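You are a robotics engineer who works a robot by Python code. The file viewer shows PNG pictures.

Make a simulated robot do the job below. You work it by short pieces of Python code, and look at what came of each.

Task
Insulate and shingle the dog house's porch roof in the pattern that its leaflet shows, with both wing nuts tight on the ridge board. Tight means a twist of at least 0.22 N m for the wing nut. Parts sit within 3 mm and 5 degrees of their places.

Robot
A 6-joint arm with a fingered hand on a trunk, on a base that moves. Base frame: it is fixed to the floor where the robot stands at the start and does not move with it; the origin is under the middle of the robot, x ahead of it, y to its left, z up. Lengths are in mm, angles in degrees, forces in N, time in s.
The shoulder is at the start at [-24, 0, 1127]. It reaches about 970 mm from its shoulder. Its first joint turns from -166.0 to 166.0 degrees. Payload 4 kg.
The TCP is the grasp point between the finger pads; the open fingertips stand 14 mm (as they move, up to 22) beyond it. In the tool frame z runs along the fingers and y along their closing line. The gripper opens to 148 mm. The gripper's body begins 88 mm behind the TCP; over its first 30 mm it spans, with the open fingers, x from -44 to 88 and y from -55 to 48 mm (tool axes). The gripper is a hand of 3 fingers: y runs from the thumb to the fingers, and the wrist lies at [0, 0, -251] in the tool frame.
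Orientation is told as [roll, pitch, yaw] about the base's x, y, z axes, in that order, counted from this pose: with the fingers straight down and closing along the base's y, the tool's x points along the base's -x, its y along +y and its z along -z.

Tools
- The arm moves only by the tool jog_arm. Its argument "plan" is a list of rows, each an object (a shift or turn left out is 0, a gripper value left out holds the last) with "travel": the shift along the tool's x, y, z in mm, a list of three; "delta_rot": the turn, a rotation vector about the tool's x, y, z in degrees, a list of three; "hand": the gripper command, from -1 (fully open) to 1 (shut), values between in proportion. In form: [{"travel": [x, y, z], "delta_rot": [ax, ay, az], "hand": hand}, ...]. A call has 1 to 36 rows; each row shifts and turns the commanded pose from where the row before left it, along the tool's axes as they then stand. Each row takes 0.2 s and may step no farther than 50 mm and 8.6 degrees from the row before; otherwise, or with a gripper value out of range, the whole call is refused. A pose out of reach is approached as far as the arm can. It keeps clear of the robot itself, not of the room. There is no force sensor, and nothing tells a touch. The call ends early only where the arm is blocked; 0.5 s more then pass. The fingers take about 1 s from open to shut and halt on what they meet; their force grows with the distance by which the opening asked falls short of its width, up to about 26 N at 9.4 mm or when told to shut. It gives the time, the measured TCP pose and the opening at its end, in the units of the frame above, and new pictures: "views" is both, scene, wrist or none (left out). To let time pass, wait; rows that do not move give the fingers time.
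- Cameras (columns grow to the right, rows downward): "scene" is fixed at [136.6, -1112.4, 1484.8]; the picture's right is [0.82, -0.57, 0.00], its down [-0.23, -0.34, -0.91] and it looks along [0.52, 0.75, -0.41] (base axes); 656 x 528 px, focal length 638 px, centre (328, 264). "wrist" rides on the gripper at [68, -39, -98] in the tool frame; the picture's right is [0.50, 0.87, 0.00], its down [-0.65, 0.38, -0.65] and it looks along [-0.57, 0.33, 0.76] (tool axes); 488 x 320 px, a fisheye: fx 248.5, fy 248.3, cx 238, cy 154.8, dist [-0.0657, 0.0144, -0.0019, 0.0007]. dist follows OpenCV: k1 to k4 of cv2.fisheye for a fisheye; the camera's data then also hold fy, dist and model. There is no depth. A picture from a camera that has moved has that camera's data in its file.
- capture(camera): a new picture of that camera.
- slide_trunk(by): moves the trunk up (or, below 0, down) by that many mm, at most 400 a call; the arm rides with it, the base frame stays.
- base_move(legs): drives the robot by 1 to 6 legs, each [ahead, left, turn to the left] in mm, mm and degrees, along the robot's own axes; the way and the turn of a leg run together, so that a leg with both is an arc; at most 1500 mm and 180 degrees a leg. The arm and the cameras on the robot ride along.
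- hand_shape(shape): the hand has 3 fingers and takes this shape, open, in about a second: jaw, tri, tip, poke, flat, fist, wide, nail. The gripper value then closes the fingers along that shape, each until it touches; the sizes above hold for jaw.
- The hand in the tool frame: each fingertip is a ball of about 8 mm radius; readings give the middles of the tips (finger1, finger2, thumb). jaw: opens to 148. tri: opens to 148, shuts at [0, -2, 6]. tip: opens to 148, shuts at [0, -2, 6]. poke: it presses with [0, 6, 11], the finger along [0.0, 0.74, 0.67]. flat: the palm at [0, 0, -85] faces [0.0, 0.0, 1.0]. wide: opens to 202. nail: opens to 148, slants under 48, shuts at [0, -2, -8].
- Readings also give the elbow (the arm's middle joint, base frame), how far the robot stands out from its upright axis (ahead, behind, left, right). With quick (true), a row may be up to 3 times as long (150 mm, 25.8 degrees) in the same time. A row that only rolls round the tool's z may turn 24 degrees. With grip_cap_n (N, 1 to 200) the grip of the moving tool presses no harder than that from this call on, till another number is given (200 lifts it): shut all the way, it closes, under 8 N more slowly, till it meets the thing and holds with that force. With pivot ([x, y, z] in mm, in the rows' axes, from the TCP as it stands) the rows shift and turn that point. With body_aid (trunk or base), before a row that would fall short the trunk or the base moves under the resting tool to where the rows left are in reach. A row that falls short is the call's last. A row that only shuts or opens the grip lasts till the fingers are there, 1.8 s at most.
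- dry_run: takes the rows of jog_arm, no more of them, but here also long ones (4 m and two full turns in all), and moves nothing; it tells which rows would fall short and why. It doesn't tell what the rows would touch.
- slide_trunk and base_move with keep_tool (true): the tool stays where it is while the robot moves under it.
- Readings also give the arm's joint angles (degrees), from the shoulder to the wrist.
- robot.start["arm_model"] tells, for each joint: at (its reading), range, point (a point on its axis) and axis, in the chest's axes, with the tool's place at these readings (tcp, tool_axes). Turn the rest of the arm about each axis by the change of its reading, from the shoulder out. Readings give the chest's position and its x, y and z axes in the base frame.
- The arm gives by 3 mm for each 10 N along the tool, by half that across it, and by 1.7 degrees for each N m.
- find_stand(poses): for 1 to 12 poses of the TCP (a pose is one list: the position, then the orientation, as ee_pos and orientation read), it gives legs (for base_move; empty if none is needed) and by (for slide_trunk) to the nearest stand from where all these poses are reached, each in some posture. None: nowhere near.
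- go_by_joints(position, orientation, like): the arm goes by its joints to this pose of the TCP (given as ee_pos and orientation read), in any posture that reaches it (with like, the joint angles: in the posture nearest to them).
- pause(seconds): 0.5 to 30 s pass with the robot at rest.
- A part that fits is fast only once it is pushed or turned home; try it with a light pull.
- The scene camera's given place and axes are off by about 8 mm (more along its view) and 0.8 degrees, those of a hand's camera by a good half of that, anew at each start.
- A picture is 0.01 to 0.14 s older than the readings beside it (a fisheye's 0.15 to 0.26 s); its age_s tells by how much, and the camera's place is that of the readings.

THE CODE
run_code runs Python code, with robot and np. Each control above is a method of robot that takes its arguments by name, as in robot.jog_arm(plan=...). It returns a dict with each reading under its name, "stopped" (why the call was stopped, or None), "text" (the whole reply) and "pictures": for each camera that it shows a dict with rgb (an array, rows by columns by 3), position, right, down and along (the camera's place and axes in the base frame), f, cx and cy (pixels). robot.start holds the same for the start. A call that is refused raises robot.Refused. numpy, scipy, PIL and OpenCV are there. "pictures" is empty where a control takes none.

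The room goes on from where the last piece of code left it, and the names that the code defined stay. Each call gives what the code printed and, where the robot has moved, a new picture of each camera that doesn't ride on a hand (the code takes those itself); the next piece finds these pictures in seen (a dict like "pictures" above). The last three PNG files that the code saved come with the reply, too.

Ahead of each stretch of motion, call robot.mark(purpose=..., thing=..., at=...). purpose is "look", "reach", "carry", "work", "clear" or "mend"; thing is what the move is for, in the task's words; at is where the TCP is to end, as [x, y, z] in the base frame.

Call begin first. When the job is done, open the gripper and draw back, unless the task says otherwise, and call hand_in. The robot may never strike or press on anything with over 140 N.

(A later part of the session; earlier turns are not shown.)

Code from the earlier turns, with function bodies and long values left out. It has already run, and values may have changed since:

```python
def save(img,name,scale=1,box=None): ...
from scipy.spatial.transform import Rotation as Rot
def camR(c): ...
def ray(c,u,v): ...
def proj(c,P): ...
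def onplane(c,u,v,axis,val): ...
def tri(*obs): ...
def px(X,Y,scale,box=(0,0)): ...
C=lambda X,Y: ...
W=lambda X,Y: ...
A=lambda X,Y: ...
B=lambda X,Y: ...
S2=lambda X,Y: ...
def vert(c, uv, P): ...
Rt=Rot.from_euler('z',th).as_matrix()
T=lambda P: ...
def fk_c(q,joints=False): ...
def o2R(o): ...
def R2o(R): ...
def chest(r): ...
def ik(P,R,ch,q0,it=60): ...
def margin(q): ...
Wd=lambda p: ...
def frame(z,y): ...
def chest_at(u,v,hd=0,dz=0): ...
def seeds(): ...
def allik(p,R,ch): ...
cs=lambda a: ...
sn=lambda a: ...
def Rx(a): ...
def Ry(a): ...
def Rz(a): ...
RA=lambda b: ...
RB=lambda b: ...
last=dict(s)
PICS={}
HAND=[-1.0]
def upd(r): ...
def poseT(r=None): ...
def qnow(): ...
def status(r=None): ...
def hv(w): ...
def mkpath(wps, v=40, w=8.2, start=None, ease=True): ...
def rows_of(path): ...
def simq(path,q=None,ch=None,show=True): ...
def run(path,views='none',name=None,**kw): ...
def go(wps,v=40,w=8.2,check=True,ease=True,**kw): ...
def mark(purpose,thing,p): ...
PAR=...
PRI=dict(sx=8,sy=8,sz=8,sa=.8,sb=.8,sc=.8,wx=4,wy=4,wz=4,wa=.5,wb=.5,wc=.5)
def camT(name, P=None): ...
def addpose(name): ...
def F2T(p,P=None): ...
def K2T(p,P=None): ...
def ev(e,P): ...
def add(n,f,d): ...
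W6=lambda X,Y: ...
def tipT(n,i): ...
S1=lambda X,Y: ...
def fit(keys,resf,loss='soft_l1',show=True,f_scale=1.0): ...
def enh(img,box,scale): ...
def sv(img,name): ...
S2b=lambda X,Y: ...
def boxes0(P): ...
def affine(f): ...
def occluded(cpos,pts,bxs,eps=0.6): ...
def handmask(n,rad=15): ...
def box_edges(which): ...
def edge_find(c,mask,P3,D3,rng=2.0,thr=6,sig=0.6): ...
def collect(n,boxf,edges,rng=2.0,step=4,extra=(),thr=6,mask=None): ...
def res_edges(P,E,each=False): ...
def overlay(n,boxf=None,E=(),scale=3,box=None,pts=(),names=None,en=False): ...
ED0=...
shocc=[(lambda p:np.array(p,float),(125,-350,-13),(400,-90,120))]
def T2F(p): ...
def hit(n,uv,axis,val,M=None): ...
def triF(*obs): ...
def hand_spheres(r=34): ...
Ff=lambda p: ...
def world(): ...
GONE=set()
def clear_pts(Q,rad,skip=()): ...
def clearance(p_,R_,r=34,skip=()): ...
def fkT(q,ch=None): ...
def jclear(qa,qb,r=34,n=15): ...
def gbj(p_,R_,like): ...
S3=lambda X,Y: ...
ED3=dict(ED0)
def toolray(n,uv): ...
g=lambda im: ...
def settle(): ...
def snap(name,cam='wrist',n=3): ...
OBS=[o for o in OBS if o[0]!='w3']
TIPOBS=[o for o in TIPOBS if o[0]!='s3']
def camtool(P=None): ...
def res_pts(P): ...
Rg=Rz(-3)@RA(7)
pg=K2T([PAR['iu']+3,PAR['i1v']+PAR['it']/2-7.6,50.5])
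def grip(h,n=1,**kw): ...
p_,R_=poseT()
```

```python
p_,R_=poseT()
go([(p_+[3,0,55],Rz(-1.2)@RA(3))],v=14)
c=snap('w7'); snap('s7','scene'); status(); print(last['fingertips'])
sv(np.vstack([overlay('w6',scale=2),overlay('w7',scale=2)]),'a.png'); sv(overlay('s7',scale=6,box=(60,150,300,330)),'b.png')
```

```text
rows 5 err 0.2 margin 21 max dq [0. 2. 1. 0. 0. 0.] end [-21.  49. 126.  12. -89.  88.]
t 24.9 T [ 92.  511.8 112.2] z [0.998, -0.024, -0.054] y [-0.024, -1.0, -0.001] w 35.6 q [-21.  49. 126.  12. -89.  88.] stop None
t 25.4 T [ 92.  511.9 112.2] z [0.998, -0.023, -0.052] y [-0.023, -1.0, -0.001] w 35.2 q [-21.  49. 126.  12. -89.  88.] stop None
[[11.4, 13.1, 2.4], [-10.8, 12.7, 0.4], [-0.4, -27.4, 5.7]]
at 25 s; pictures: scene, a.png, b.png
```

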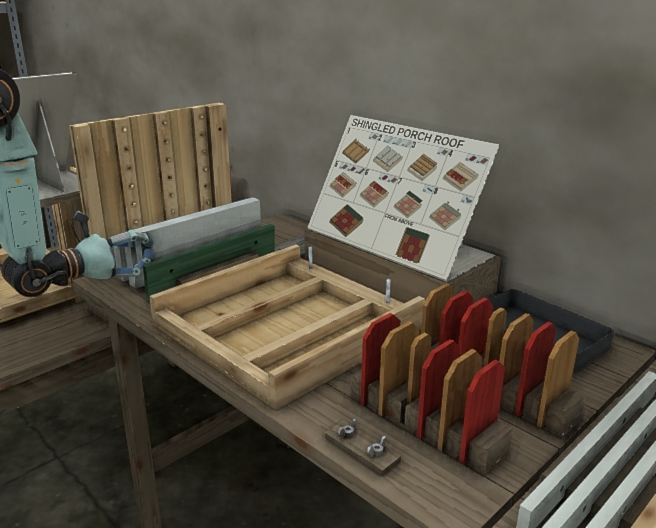

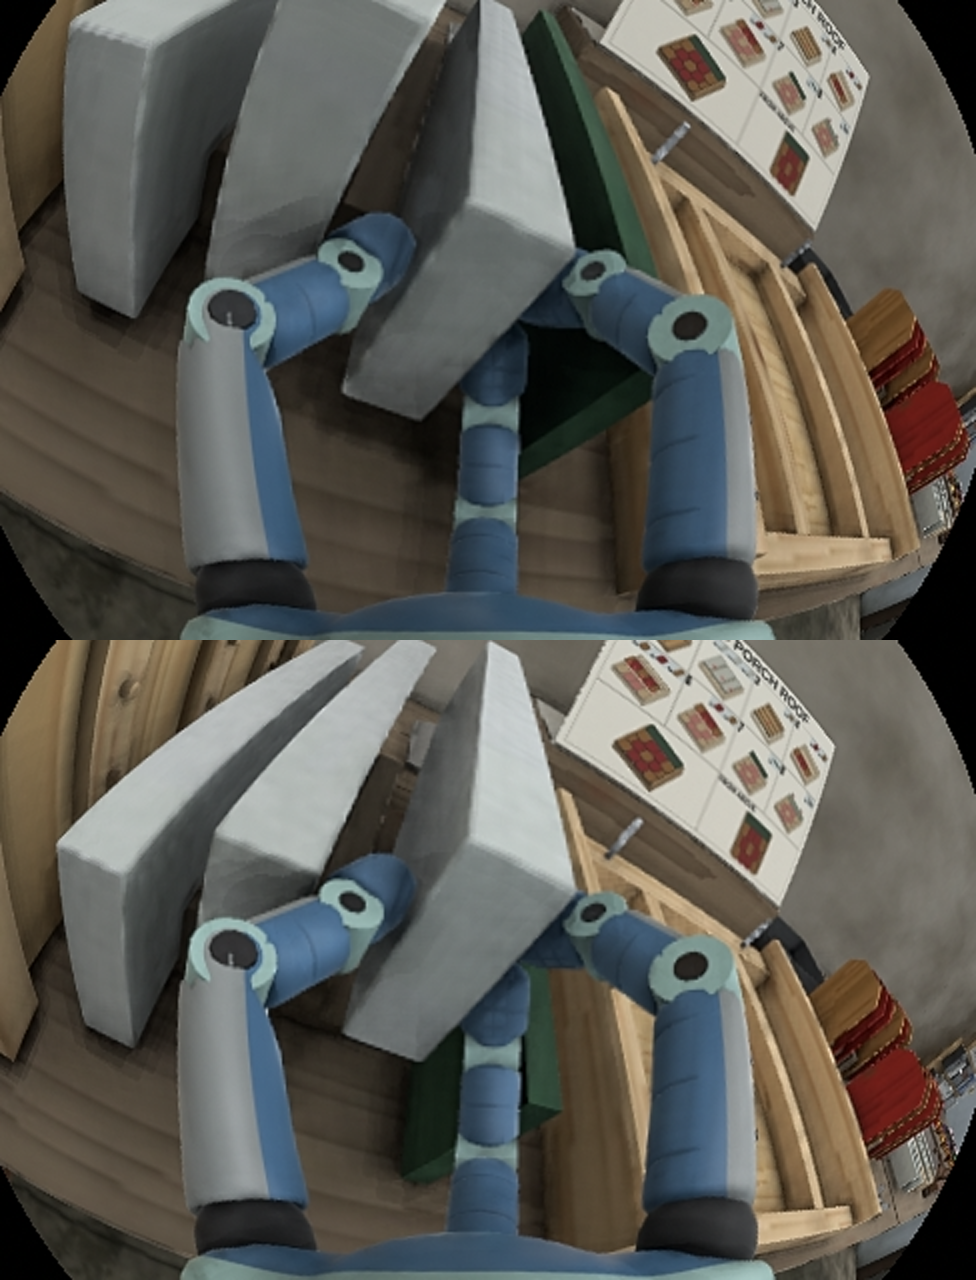

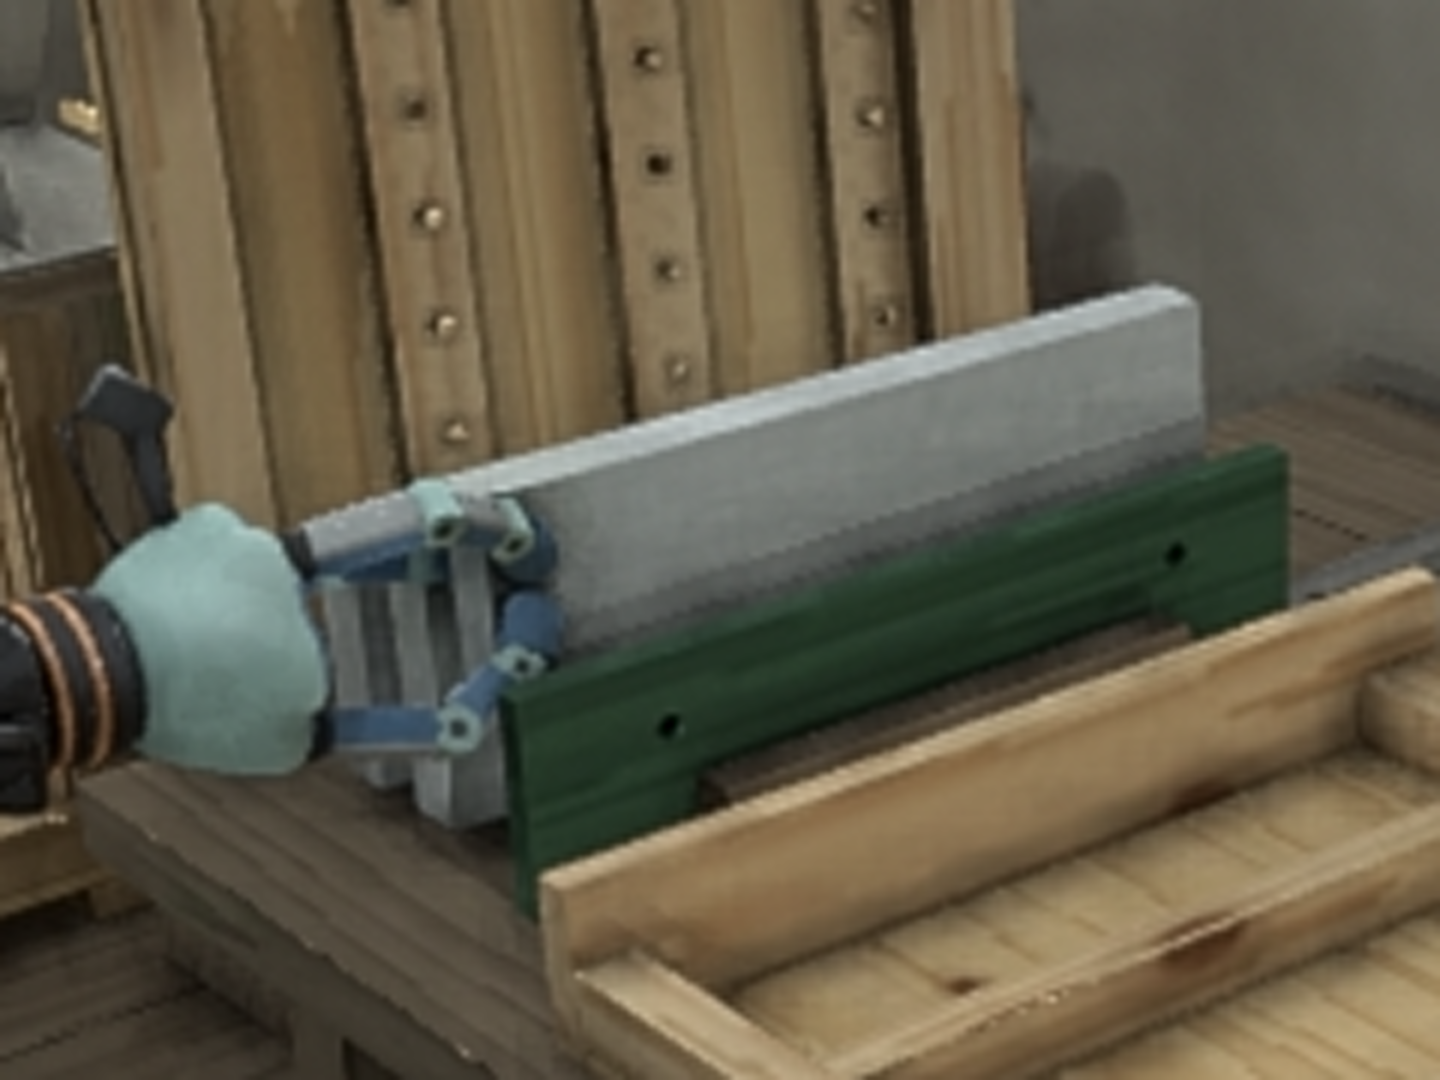

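```python
RF=lambda:Rz(PAR['yaw'])
Rgrasp=PICS['w5']['pose'][1]; pgrasp=PICS['w5']['pose'][0]
RK=Rz(PAR['yaw']+PAR['ryaw'])
Rflat=Rx(-90)@RK.T@Rgrasp   # tool, for a board flat and along u
GONE.add('ins1')
p_,R_=poseT()
hov=F2T([-18,67.8,104])
mark('carry','insulation board',F2T([-18,67.8,55]))
go([(p_+[0,-3,52],R_),(np.array([55,400,178.]),Rx(-28)@R_),(F2T([-10,160,140]),RF()@Rx(14)@Rflat),(hov,RF()@Ry(1)@Rflat)],v=36,w=7)
c=snap('w8'); snap('s8','scene'); status(); print(last['fingertips'])
sv(overlay('w8',scale=3),'a.png'); sv(overlay('s8',scale=4,box=(130,200,450,440)),'b.png')
```

```text
rows 17 err 0.0 margin 9 max dq [5. 6. 5. 5. 3. 6.] end [ 40.  57. 109. -42. -87.   9.]
t 29.3 T [ 9.1 66.2 92.3] z [0.991, -0.136, -0.0] y [0.0, 0.003, 1.0] w 34.4 q [ 40.  57. 109. -42. -87.   9.] stop None
t 29.8 T [ 9.3 66.5 92.5] z [0.991, -0.137, -0.002] y [0.002, 0.001, 1.0] w 34.4 q [ 40.  57. 109. -42. -87.   9.] stop None
[[12.0, 13.1, 3.2], [-12.0, 14.1, 1.7], [-0.4, -27.4, 5.7]]
at 30 s; pictures: scene, a.png, b.png
```

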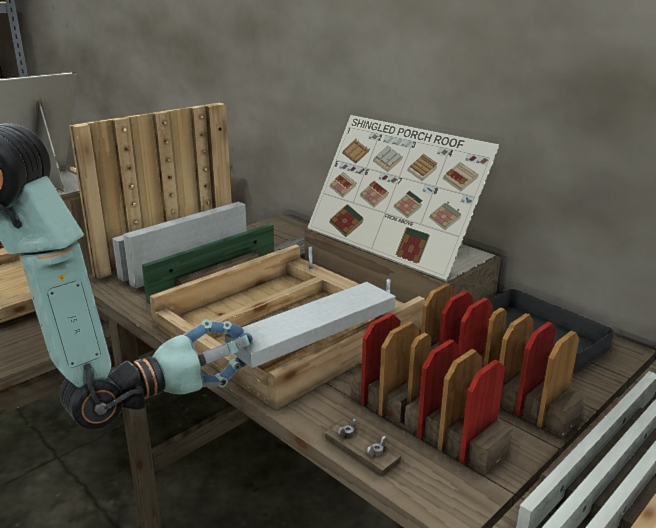

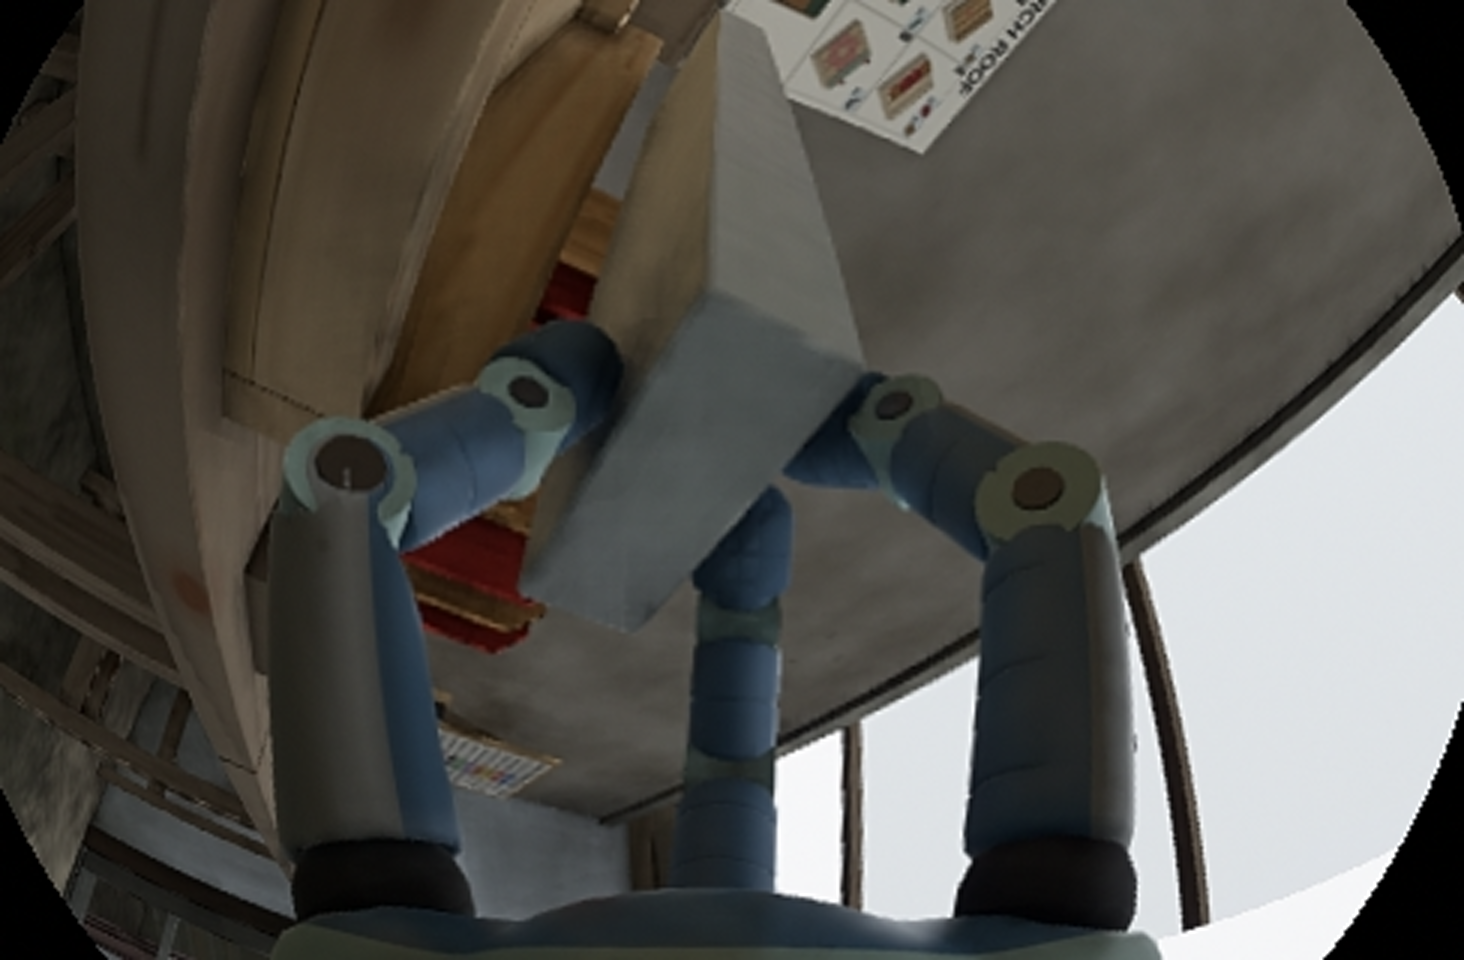

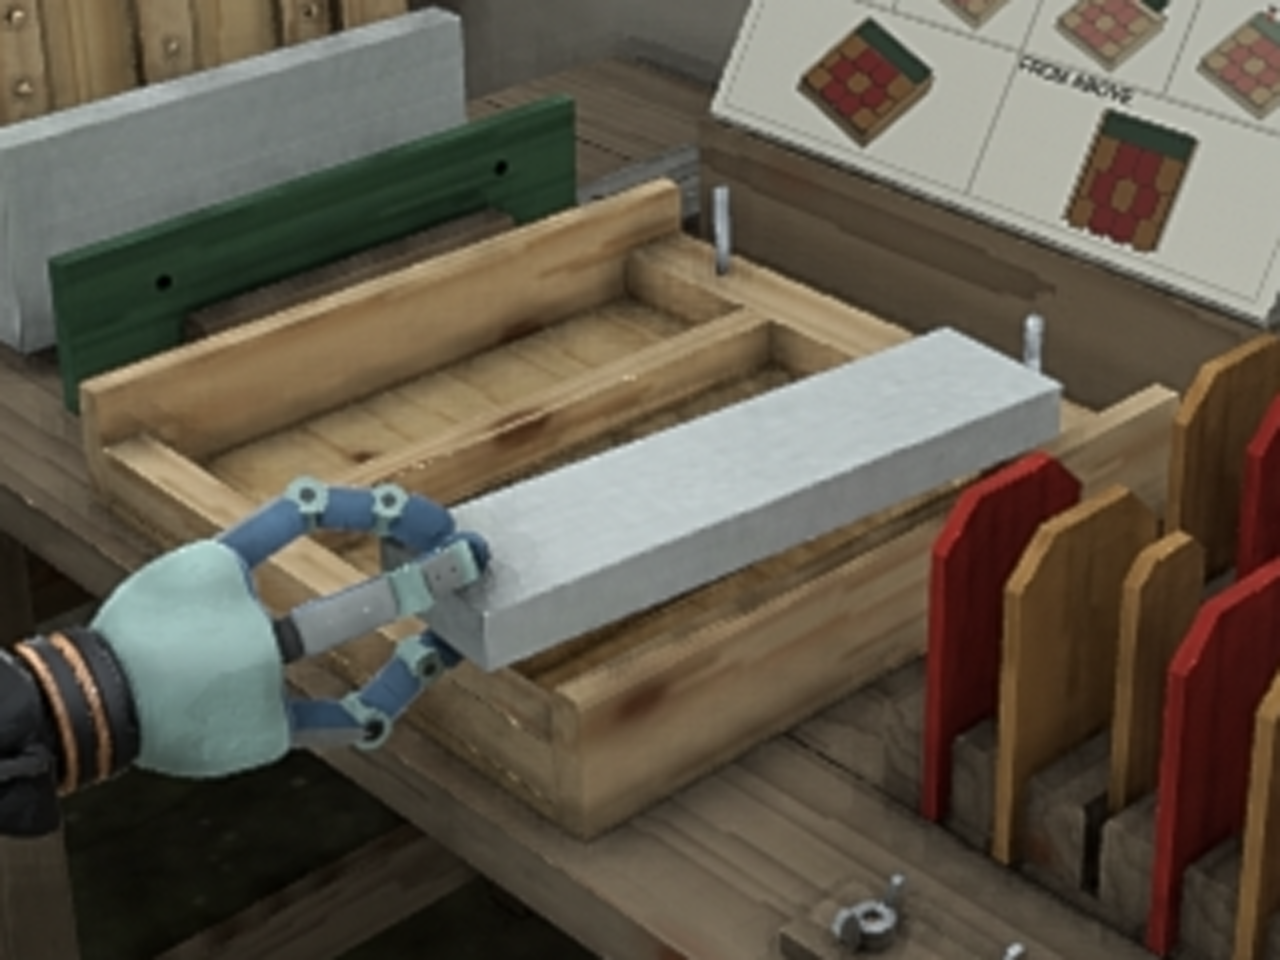

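```python
print(robot.dry_run(plan=[dict(travel=[0,0,1])]))
def setpose(pre,p_,R_):
    PAR.update({pre+k:float(x) for k,x in zip('xyz',p_)}); PAR.update({pre+k:float(x) for k,x in zip('abc',Rot.from_matrix(R_).as_euler('xyz',degrees=True))})
def getpose(pre,P=None):
    P=P or PAR; return np.array([P[pre+k] for k in 'xyz']),Rot.from_euler('xyz',[P[pre+k] for k in 'abc'],degrees=True).as_matrix()
def BF(pre,P):  # part frame -> bench frame, the part's pose being kept in the roof frame
    p_,R_=getpose(pre,P); return lambda q:F2T(p_+np.array(q,float)@R_.T,P)
BW=[PAR['i1h']]
def boxesB(P):
    b=boxes0(P)
    for k in GONE: b.pop(k,None)
    b['B']=(BF('B',P),(0,-P['Bw']/2,0),(P['iL'],P['Bw']/2,P['it'])); return b
PAR['Bw']=PAR['i1h']; setpose('B',[-24,58,80],Ry(1))
KB=['B'+k for k in 'xyzabc']
def fitpts(keys,obs):
    cams={n:camT(n) for n,_,_ in obs}
    return fit(keys,lambda P:np.concatenate([(proj(cams[n],f(P))[0]-uv)/.5 for n,f,uv in obs]))
def Bc(a,b,c): return lambda P:BF('B',P)([a*P['iL'],b*P['Bw']/2,c*P['it']])
S8=lambda X,Y:px(X,Y,4,(130,200))
fitpts(KB,[('s8',Bc(0,-1,0),S8(488,670)),('s8',Bc(0,-1,1),S8(485,618)),('s8',Bc(1,-1,1),S8(1061,384)),('s8',Bc(1,1,1),S8(945,327)),('s8',Bc(1,-1,0),S8(1060,432)),('w8',Bc(0,1,0),W(710,287)),('w8',Bc(0,1,1),W(864,366)),('w8',Bc(0,-1,0),W(520,590)),('w8',Bc(0,-1,1),W(631,632)),('w8',Bc(1,1,0),W(722,10)),('w8',Bc(1,1,1),W(762,26))])
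ALL='u00 u01 u10 u11 v00 v01 v10 v11 h00 h01 h10 h11'
def fitB(ns,keys=KB,rngs=(2,1.25),edges=ALL,boxf=None,nm='B'):
    for rng in rngs:
        E=sum([collect(n,boxf or boxesB,{nm:edges},rng,step=3) for n in ns],[])
        fit(keys,lambda P:res_edges(P,E),show=rng==rngs[-1])
    print([(e[0],e[6],len(d),round(float(d.mean()),2)) for e,d in zip(E,res_edges(PAR,E,True))]); return E
E=fitB(['s8','w8'],KB+['Bw'])
print('near',T2F(Bc(0,0,0)(PAR)),'far',T2F(Bc(1,0,0)(PAR)))
sv(overlay('w8',boxesB,scale=3),'a.png'); sv(overlay('s8',boxesB,scale=4,box=(130,200,450,440),pts=[tipT('s8',i) for i in range(3)]),'b.png')
```

```text
{'stopped': None, 'text': 'every row is in reach\nfingertips at the last pose, as now bent (base frame): [[557.0, -269.0, 942.0], [558.0, -293.0, 943.0], [561.0, -281.0, 902.0]]', 'every row is in reach': '', 'fingertips at the last pose, as now bent (base frame)': [[557.0, -269.0, 942.0], [558.0, -293.0, 943.0], [561.0, -281.0, 902.0]], 'pictures': {}}
Bx=-26.11±0.37 By=62.09±0.34 Bz=80.51±0.40 Ba=0.10±0.54 Bb=0.62±0.17 Bc=-4.90±0.17
Bx=-26.79±0.12 By=62.25±0.14 Bz=80.77±0.08 Ba=0.08±0.10 Bb=0.54±0.03 Bc=-5.15±0.05 Bw=83.41±0.19
[('s8', 'u00', 45, -0.46), ('s8', 'u01', 46, -0.71), ('s8', 'u11', 27, -1.04), ('s8', 'v00', 4, 0.13), ('s8', 'v11', 11, 0.43), ('s8', 'h00', 5, 0.04), ('s8', 'h10', 3, 0.58), ('w8', 'u00', 33, -0.89), ('w8', 'u10', 28, -0.36), ('w8', 'u11', 38, 0.24), ('w8', 'v00', 16, -0.02), ('w8', 'v01', 11, -0.04), ('w8', 'v10', 11, -0.24), ('w8', 'h00', 8, 0.3), ('w8', 'h01', 17, 0.03), ('w8', 'h11', 4, 0.65)]
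near [-26.8  62.2  80.8] far [300.4  32.8  77.7]
at 30 s; pictures: scene, a.png, b.png
```

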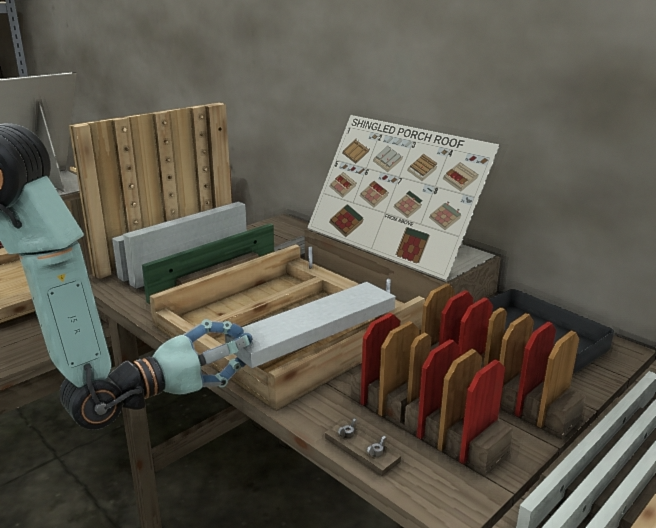

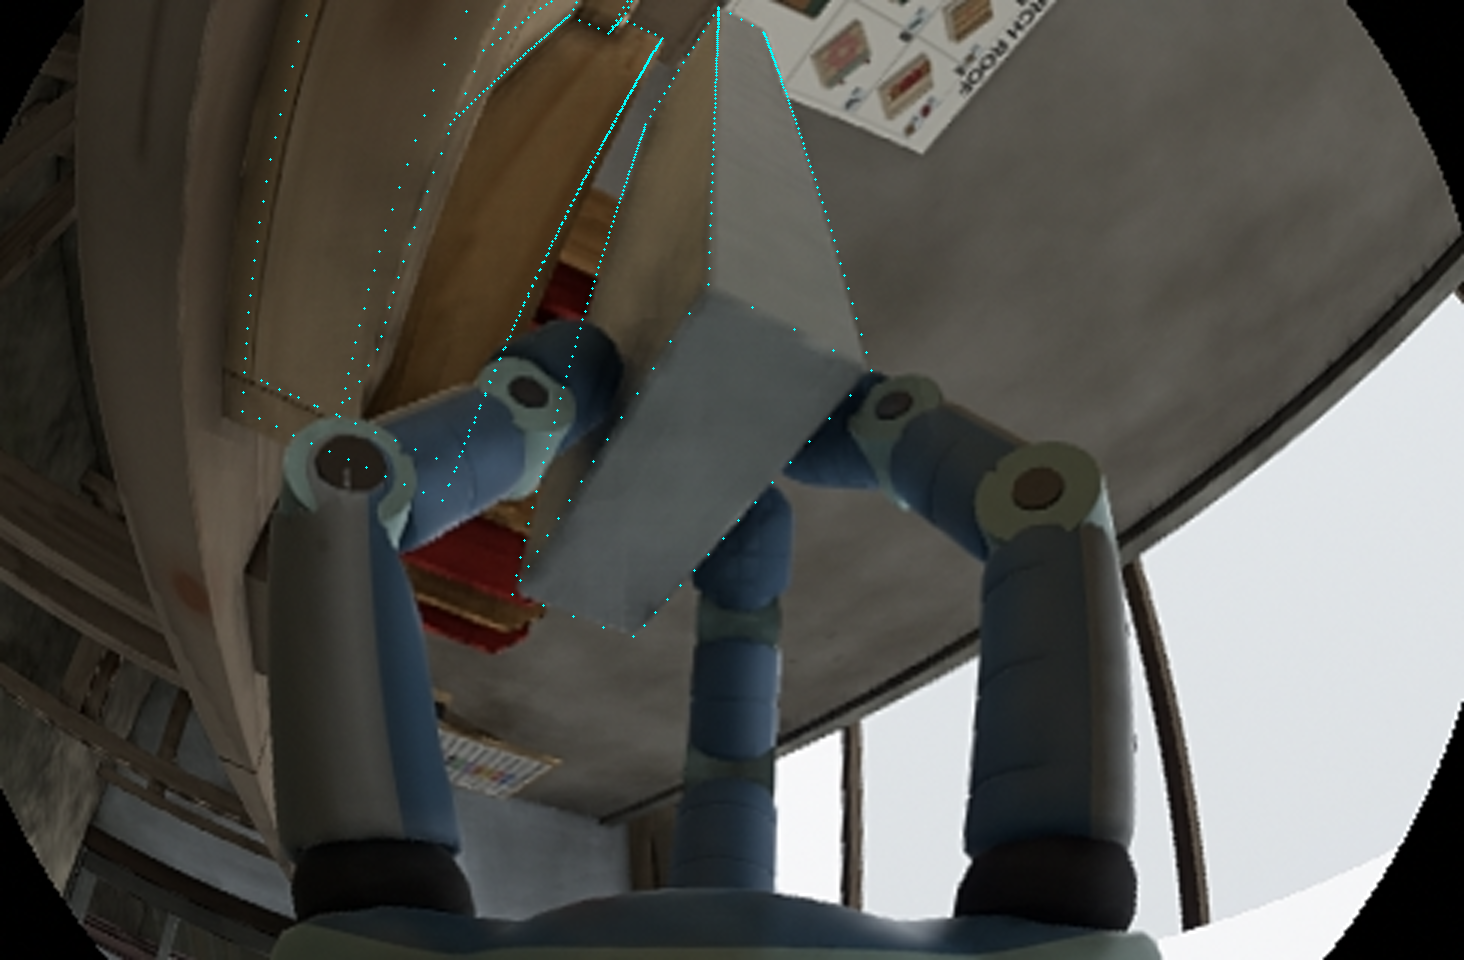

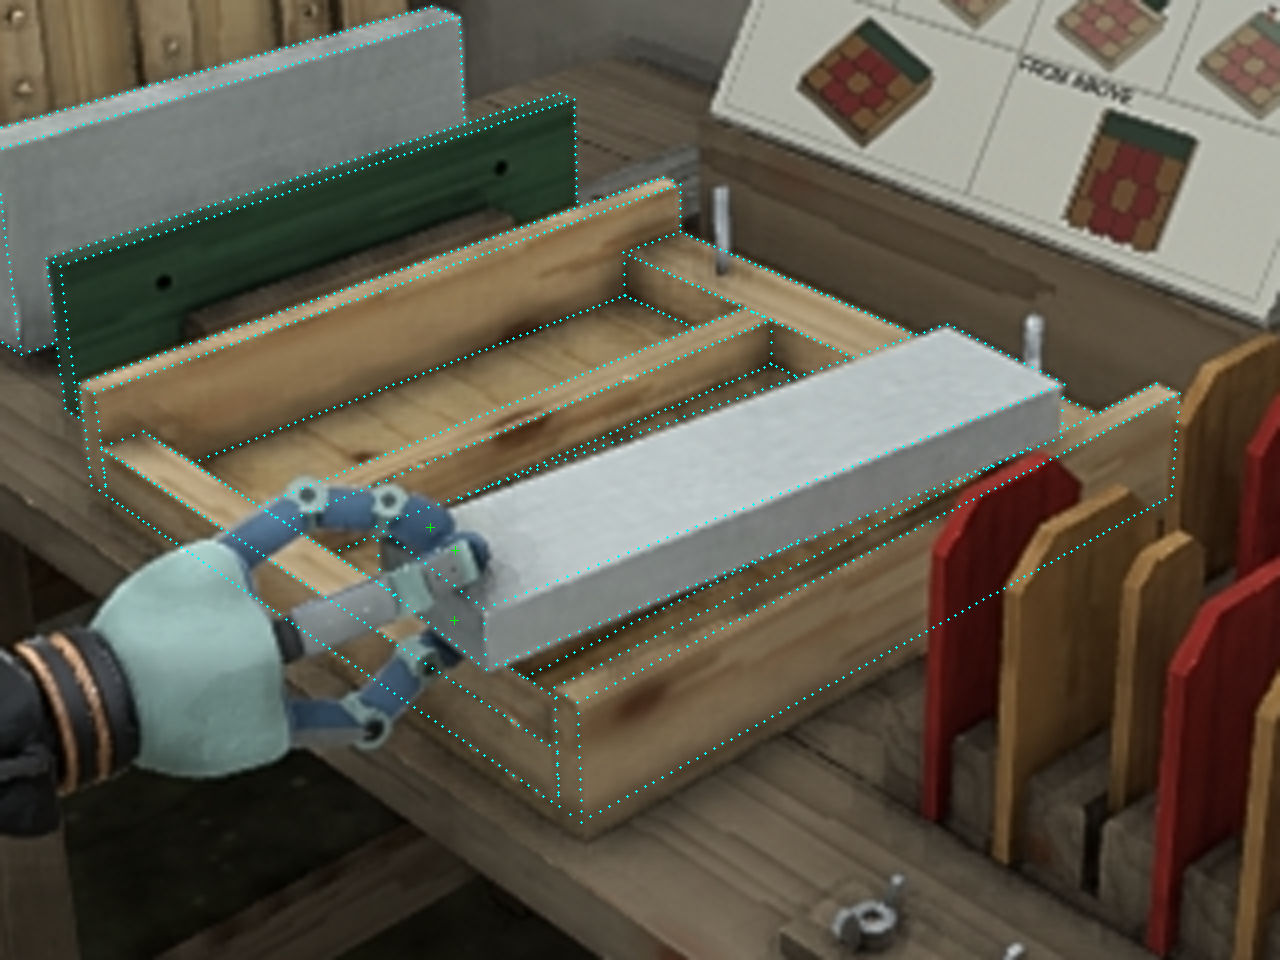

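```python
for n in('w0','w3','w4','w5','w6','w7','w8'):
    c_=PICS[n]; p_,R_=c_['pose']; Rc=R_.T@Rt.T@camR(c_); R0c=PICS['w0']['pose'][1].T@Rt.T@camR(PICS['w0'])
    print(n,(T(c_['position'])-p_)@R_,np.degrees(Rot.from_matrix(Rc@R0c.T).as_rotvec()).round(2).tolist())
sv(overlay('w8',None,scale=8,box=(50,0,230,160),en=True),'a.png')
```

```text
w0 [ 67.9 -39.1 -97.5] [0.0, 0.0, 0.0]
w3 [ 66.1 -38.9 -98.1] [-0.05, 0.08, 0.01]
w4 [ 68.6 -40.7 -98.8] [-0.02, 0.09, 0.02]
w5 [ 66.9 -40.6 -99.5] [0.06, 0.06, -0.06]
w6 [ 68.  -38.8 -98.6] [0.16, 0.27, -0.07]
w7 [ 68.  -40.3 -98.3] [0.12, 0.08, -0.0]
w8 [  68.4  -39.5 -100.4] [-0.0, 0.15, -0.05]
at 30 s; pictures: a.png
```

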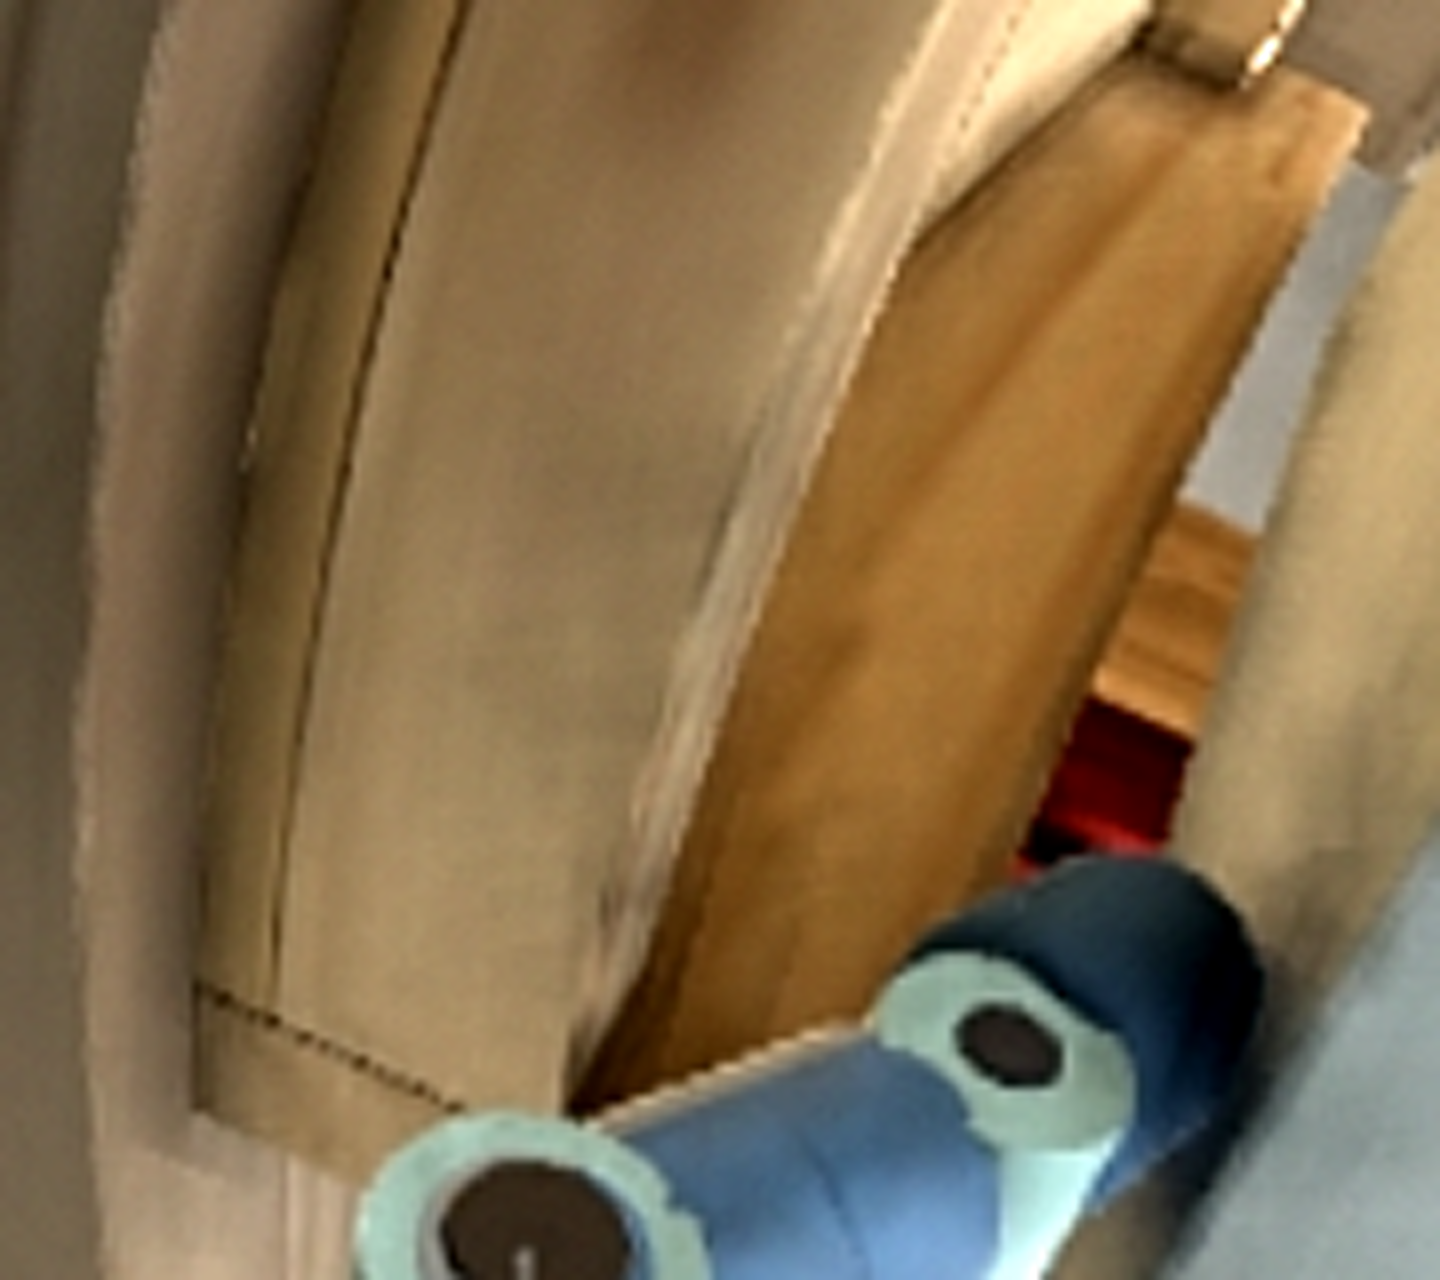

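```python
W8=lambda X,Y:px(X,Y,8,(50,0))
for nm,xy in dict(bot15=(198,988),bot0=(192,1108),seam=(275,1020),seam2=(465,0),topf=(562,1120),topf2=(700,600),topf3=(930,0),tab=(80,780)).items(): print(nm,hit('w8',W8(*xy),0,0))
print('railback',hit('w8',W8(645,965),0,25.1),hit('w8',W8(900,270),0,25.1),'side top',hit('w8',W8(1030,840),1,15),hit('w8',W8(1200,440),1,15),hit('w8',W8(1368,115),1,15))
print('table edge',hit('w8',W8(80,780),2,-8),hit('w8',W8(160,0),2,-8), T2F(camT('w8')['position']))
PAR['hb']=-8.
add('w8',W8,{'F(0,ts,hb)':(198,988),'F(0,0,hb)':(192,1108),'F(0,ts,hf)':(275,1020),'F(uf,ts,hr)':(645,965),'F(L,ts,hs)':(1368,115)})
OBS=[o for o in OBS if o[3] not in('F(0,0,0)','F(0,Wo,0)')]
add('s0',C,{'F(0,0,hb)':(680,900)}); add('w2',W,{'F(0,Wo,hb)':(446,129)})
for n in('w4','w8'):
    addpose(n)
for n in('w0','w3','w4','w8'):
    for x in 'xyz': PRI[n+'_'+x]=.7
GK=[k for k in PAR if not k.startswith('B')]
ED8=dict(railF='v01 v11',sideR='u11 h11')
for rng in(3.5,2,1.25):
    E0=sum([collect(n,boxes0,ED3 if n in('w3','w4') else ED0,1.5,extra=shocc) for n in('w0','w1','w2','w3','w4','s0')],[])
    if rng<3: E0+=collect('w8',boxesB,ED8,rng)
    fit(GK,lambda P:np.r_[res_pts(P)*0.6,res_edges(P,E0)],show=rng==1.25)
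print([(e[0],e[2],e[6],round(float(d.mean()),2)) for e,d in zip(E0,res_edges(PAR,E0,True)) if abs(d.mean())>0.4])
print({k:round(v,2) for k,v in PAR.items() if '_' in k})
print((res_pts(PAR).reshape(-1,2)*.5)[-len(TIPOBS)-7:].T)
sv(overlay('w8',boxesB,scale=3),'a.png')
```

```text
bot15 [ 0.  12.3 -6.2]
bot0 [ 0.  -6.  -6.8]
seam [-0.  12.9  3. ]
seam2 [  0.  110.8   2.7]
topf [-0.  16.9 34. ]
topf2 [ 0.  74.8 33.3]
topf3 [  0.  121.   32.6]
tab [  0.   31.7 -21.2]
railback [25.1 12.9 33.3] [25.1 91.9 33.5] side top [64.5 15.  65. ] [173.7  15.   63.5] [391.3  15.   62.8]
table edge [-18.5  52.6  -8. ] [-20.3 114.1  -8. ] [-110.4  156.6   57.6]
ox=23.93±0.80 oy=-2.67±0.71 oz=-7.78±0.92 yaw=-0.94±0.08 L=402.63±0.83 Wo=398.14±0.69 ts=14.93±0.15 hs=60.52±0.28 hr=28.66±0.28 hf=-1.35±0.76 uf=25.12±0.13 ub=356.13±0.74 r2a=101.84±0.26 r2b=123.99±0.29 r1a=254.42±0.49 r1b=276.15±0.52 su=380.21±1.56 sv1=79.32±1.16 sv2=320.61±1.36 sh=81.94±1.25 iu=49.88±0.27 iL=328.70±0.74 it=28.72±0.08 i1v=511.78±0.87 i1h=81.94±0.23 i2v=564.92±0.97 i2h=127.44±0.33 i3v=618.11±1.07 i3h=102.13±0.32 gu=31.92±0.28 gL=363.84±0.83 gv=473.80±0.81 gt=13.58±0.10 gh=92.39±0.30 ryaw=0.80±0.03 sx=3.49±1.84 sy=-4.26±1.09 sz=-7.35±2.24 sa=-0.39±0.04 sb=0.97±0.08 sc=-0.04±0.05 wx=0.07±0.48 wy=-4.37±0.51 wz=-8.78±0.90 wa=-0.46±0.07 wb=0.10±0.07 wc=-0.02±0.08 hb=-10.13±0.74
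[('w0', 'sideR', 'h00', -0.42), ('w0', 'raf1', 'u11', -0.74), ('w0', 'ins2', 'u11', 0.44), ('w0', 'ridge', 'u11', 0.76), ('w0', 'ridge', 'h01', 0.61), ('w1', 'ins1', 'h01', -0.56), ('w2', 'raf1', 'u01', 0.45), ('w3', 'sideR', 'u11', -0.78), ('w3', 'sideL', 'h11', 0.98), ('w3', 'ins1', 'u11', -0.79), ('w3', 'ridge', 'u11', 0.46), ('w4', 'sideR', 'u11', -0.69), ('w4', 'ins1', 'u11', -0.41), ('w4', 'ins1', 'v01', 0.71), ('w4', 'ins1', 'h00', 0.73), ('w4', 'ins2', 'v00', 0.49), ('w4', 'ridge', 'u11', -0.47), ('w4', 'ridge', 'h01', -0.47), ('s0', 'sideL', 'h01', 0.41), ('s0', 'ridge', 'h00', -1.14)]
{'w0_x': -0.05, 'w0_y': 0.45, 'w0_z': -0.3, 'w0_a': -0.03, 'w0_b': -0.04, 'w0_c': 0.06, 'w1_x': -1.19, 'w1_y': -1.57, 'w1_z': 1.36, 'w1_a': -0.02, 'w1_b': 0.08, 'w1_c': -0.08, 'w2_x': -1.02, 'w2_y': -4.3, 'w2_z': 1.93, 'w2_a': 0.03, 'w2_b': 0.11, 'w2_c': 0.35, 'w3_x': -0.55, 'w3_y': 0.23, 'w3_z': 1.19, 'w3_a': 0.11, 'w3_b': 0.01, 'w3_c': 0.12, 'w4_x': 0.87, 'w4_y': -0.84, 'w4_z': -1.23, 'w4_a': 0.02, 'w4_b': -0.01, 'w4_c': -0.06, 'w8_x': 0.15, 'w8_y': 0.67, 'w8_z': -3.72, 'w8_a': -0.02, 'w8_b': -0.19, 'w8_c': -0.02}
[[ 0.3  0.8 -0.1 -0.1  0.6 -0.5  0.6  1.  -0.3 -1.   0.9 -1.  -0.  -0.8 -0.   0.8  0.   0.   0.6]
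 [-0.1 -2.4  0.2 -0.2 -0.7  0.4 -1.1  0.6  0.5  0.1  0.4  0.1 -0.   0.3  0.2 -1.2  1.6  1.6 -2. ]]
at 30 s; pictures: a.png
```

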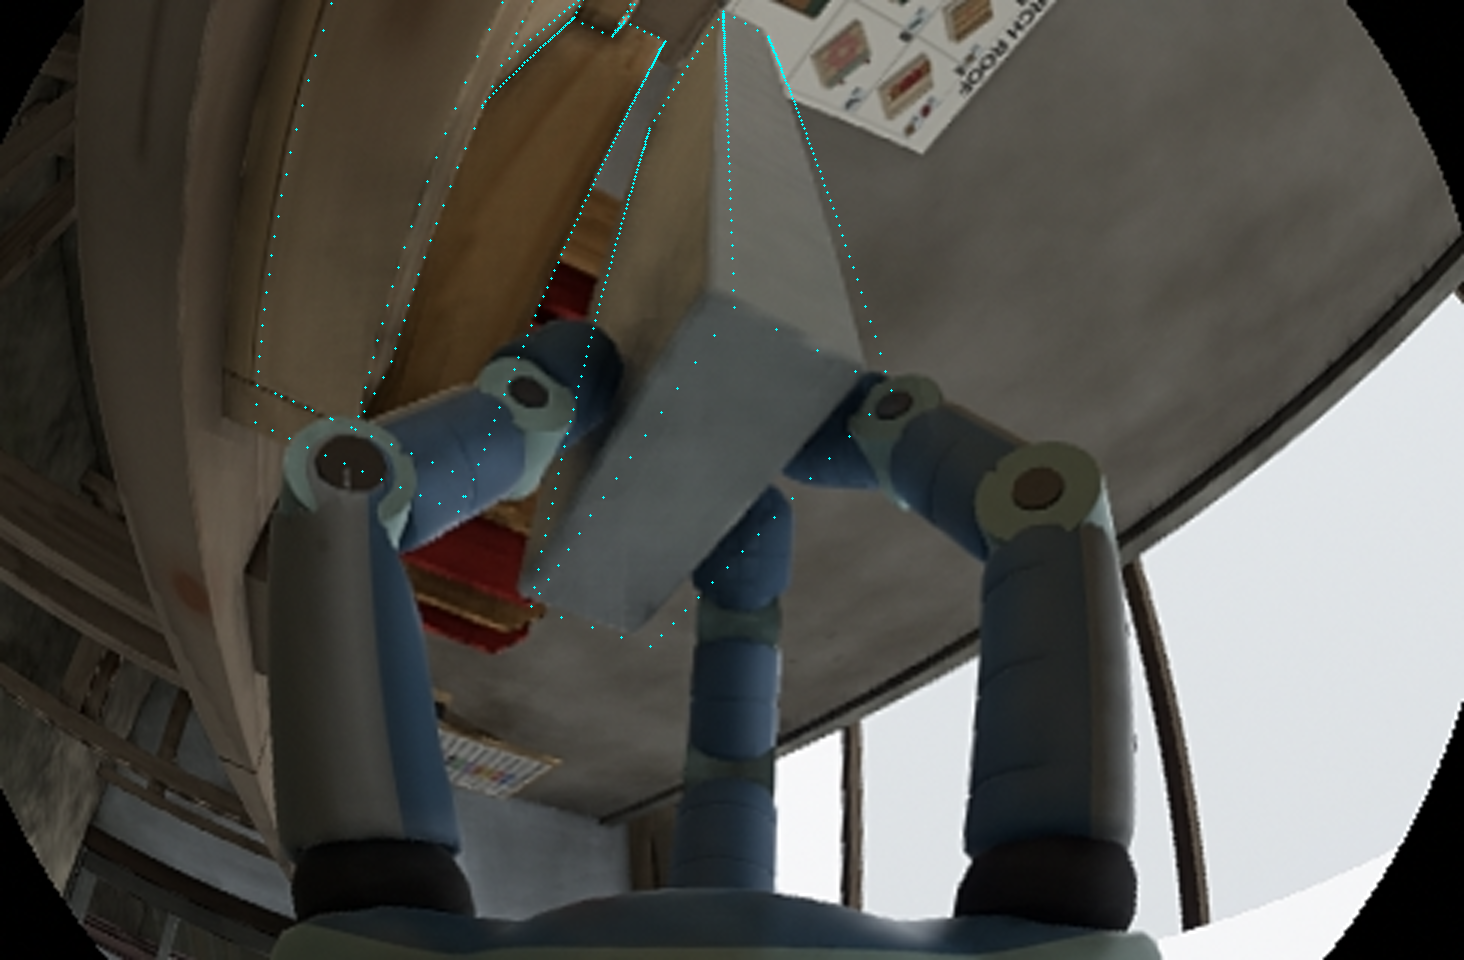

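```python
PAR['Bz']-=4.3
E=fitB(['s8','w8'],KB+['Bw'],rngs=(3,2,1.25))
print('near',T2F(Bc(0,0,0)(PAR)),'far',T2F(Bc(1,0,0)(PAR)))
def tool_for(pre,pF,RFr,cur=None):
    # tool pose that takes the held part from its fitted pose to (pF,RFr) in the roof frame
    pb,Rb=getpose(pre); pt,Rt_=cur or poseT(); dR=RF()@RFr@Rb.T@RF().T
    return F2T(pF)+dR@(pt-F2T(pb)),dR@Rt_
vb=(PAR['ts']+PAR['r2a'])/2
pt,R_=tool_for('B',[-27,vb+0.3,66],Ry(1.0))
go([(pt,R_)],v=12,w=2.5)
c=snap('w9'); snap('s9','scene'); status()
setpose('B',[-27,vb,66],Ry(1)); addpose('w9')
for x in 'xyzabc': PAR['w9_'+x]=PAR['w8_'+x]
sv(overlay('w9',boxesB,scale=3),'a.png'); sv(overlay('s9',boxesB,scale=4,box=(130,200,450,440)),'b.png')
```

```text
Bx=-25.78±0.12 By=62.94±0.14 Bz=76.45±0.11 Ba=-0.41±0.10 Bb=0.19±0.04 Bc=-4.97±0.04 Bw=82.83±0.19
[('s8', 'u00', 47, 0.36), ('s8', 'u01', 51, 0.06), ('s8', 'u11', 45, 0.05), ('s8', 'v00', 4, -0.16), ('s8', 'v11', 10, -0.39), ('s8', 'h00', 5, 0.2), ('s8', 'h10', 4, 0.13), ('w8', 'u00', 30, 0.04), ('w8', 'u10', 29, -0.18), ('w8', 'u11', 37, 0.51), ('w8', 'v00', 8, -1.2), ('w8', 'v01', 10, 0.42), ('w8', 'v10', 12, 0.19), ('w8', 'h00', 7, -0.53), ('w8', 'h01', 9, 0.16), ('w8', 'h11', 4, 0.23)]
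near [-25.8  62.9  76.4] far [301.7  34.5  75.4]
rows 4 err 0.1 margin 28 max dq [1. 1. 1. 2. 0. 1.] end [ 42.  59. 105. -49. -86.  11.]
t 30.8 T [ 8.6 62.6 82.6] z [0.999, -0.045, -0.012] y [0.012, -0.009, 1.0] w 34.6 q [ 42.  59. 105. -49. -86.  12.] stop None
t 31.3 T [ 8.5 62.7 82.7] z [0.999, -0.045, -0.012] y [0.012, -0.009, 1.0] w 34.6 q [ 42.  59. 105. -49. -86.  12.] stop None
at 31 s; pictures: scene, a.png, b.png
```

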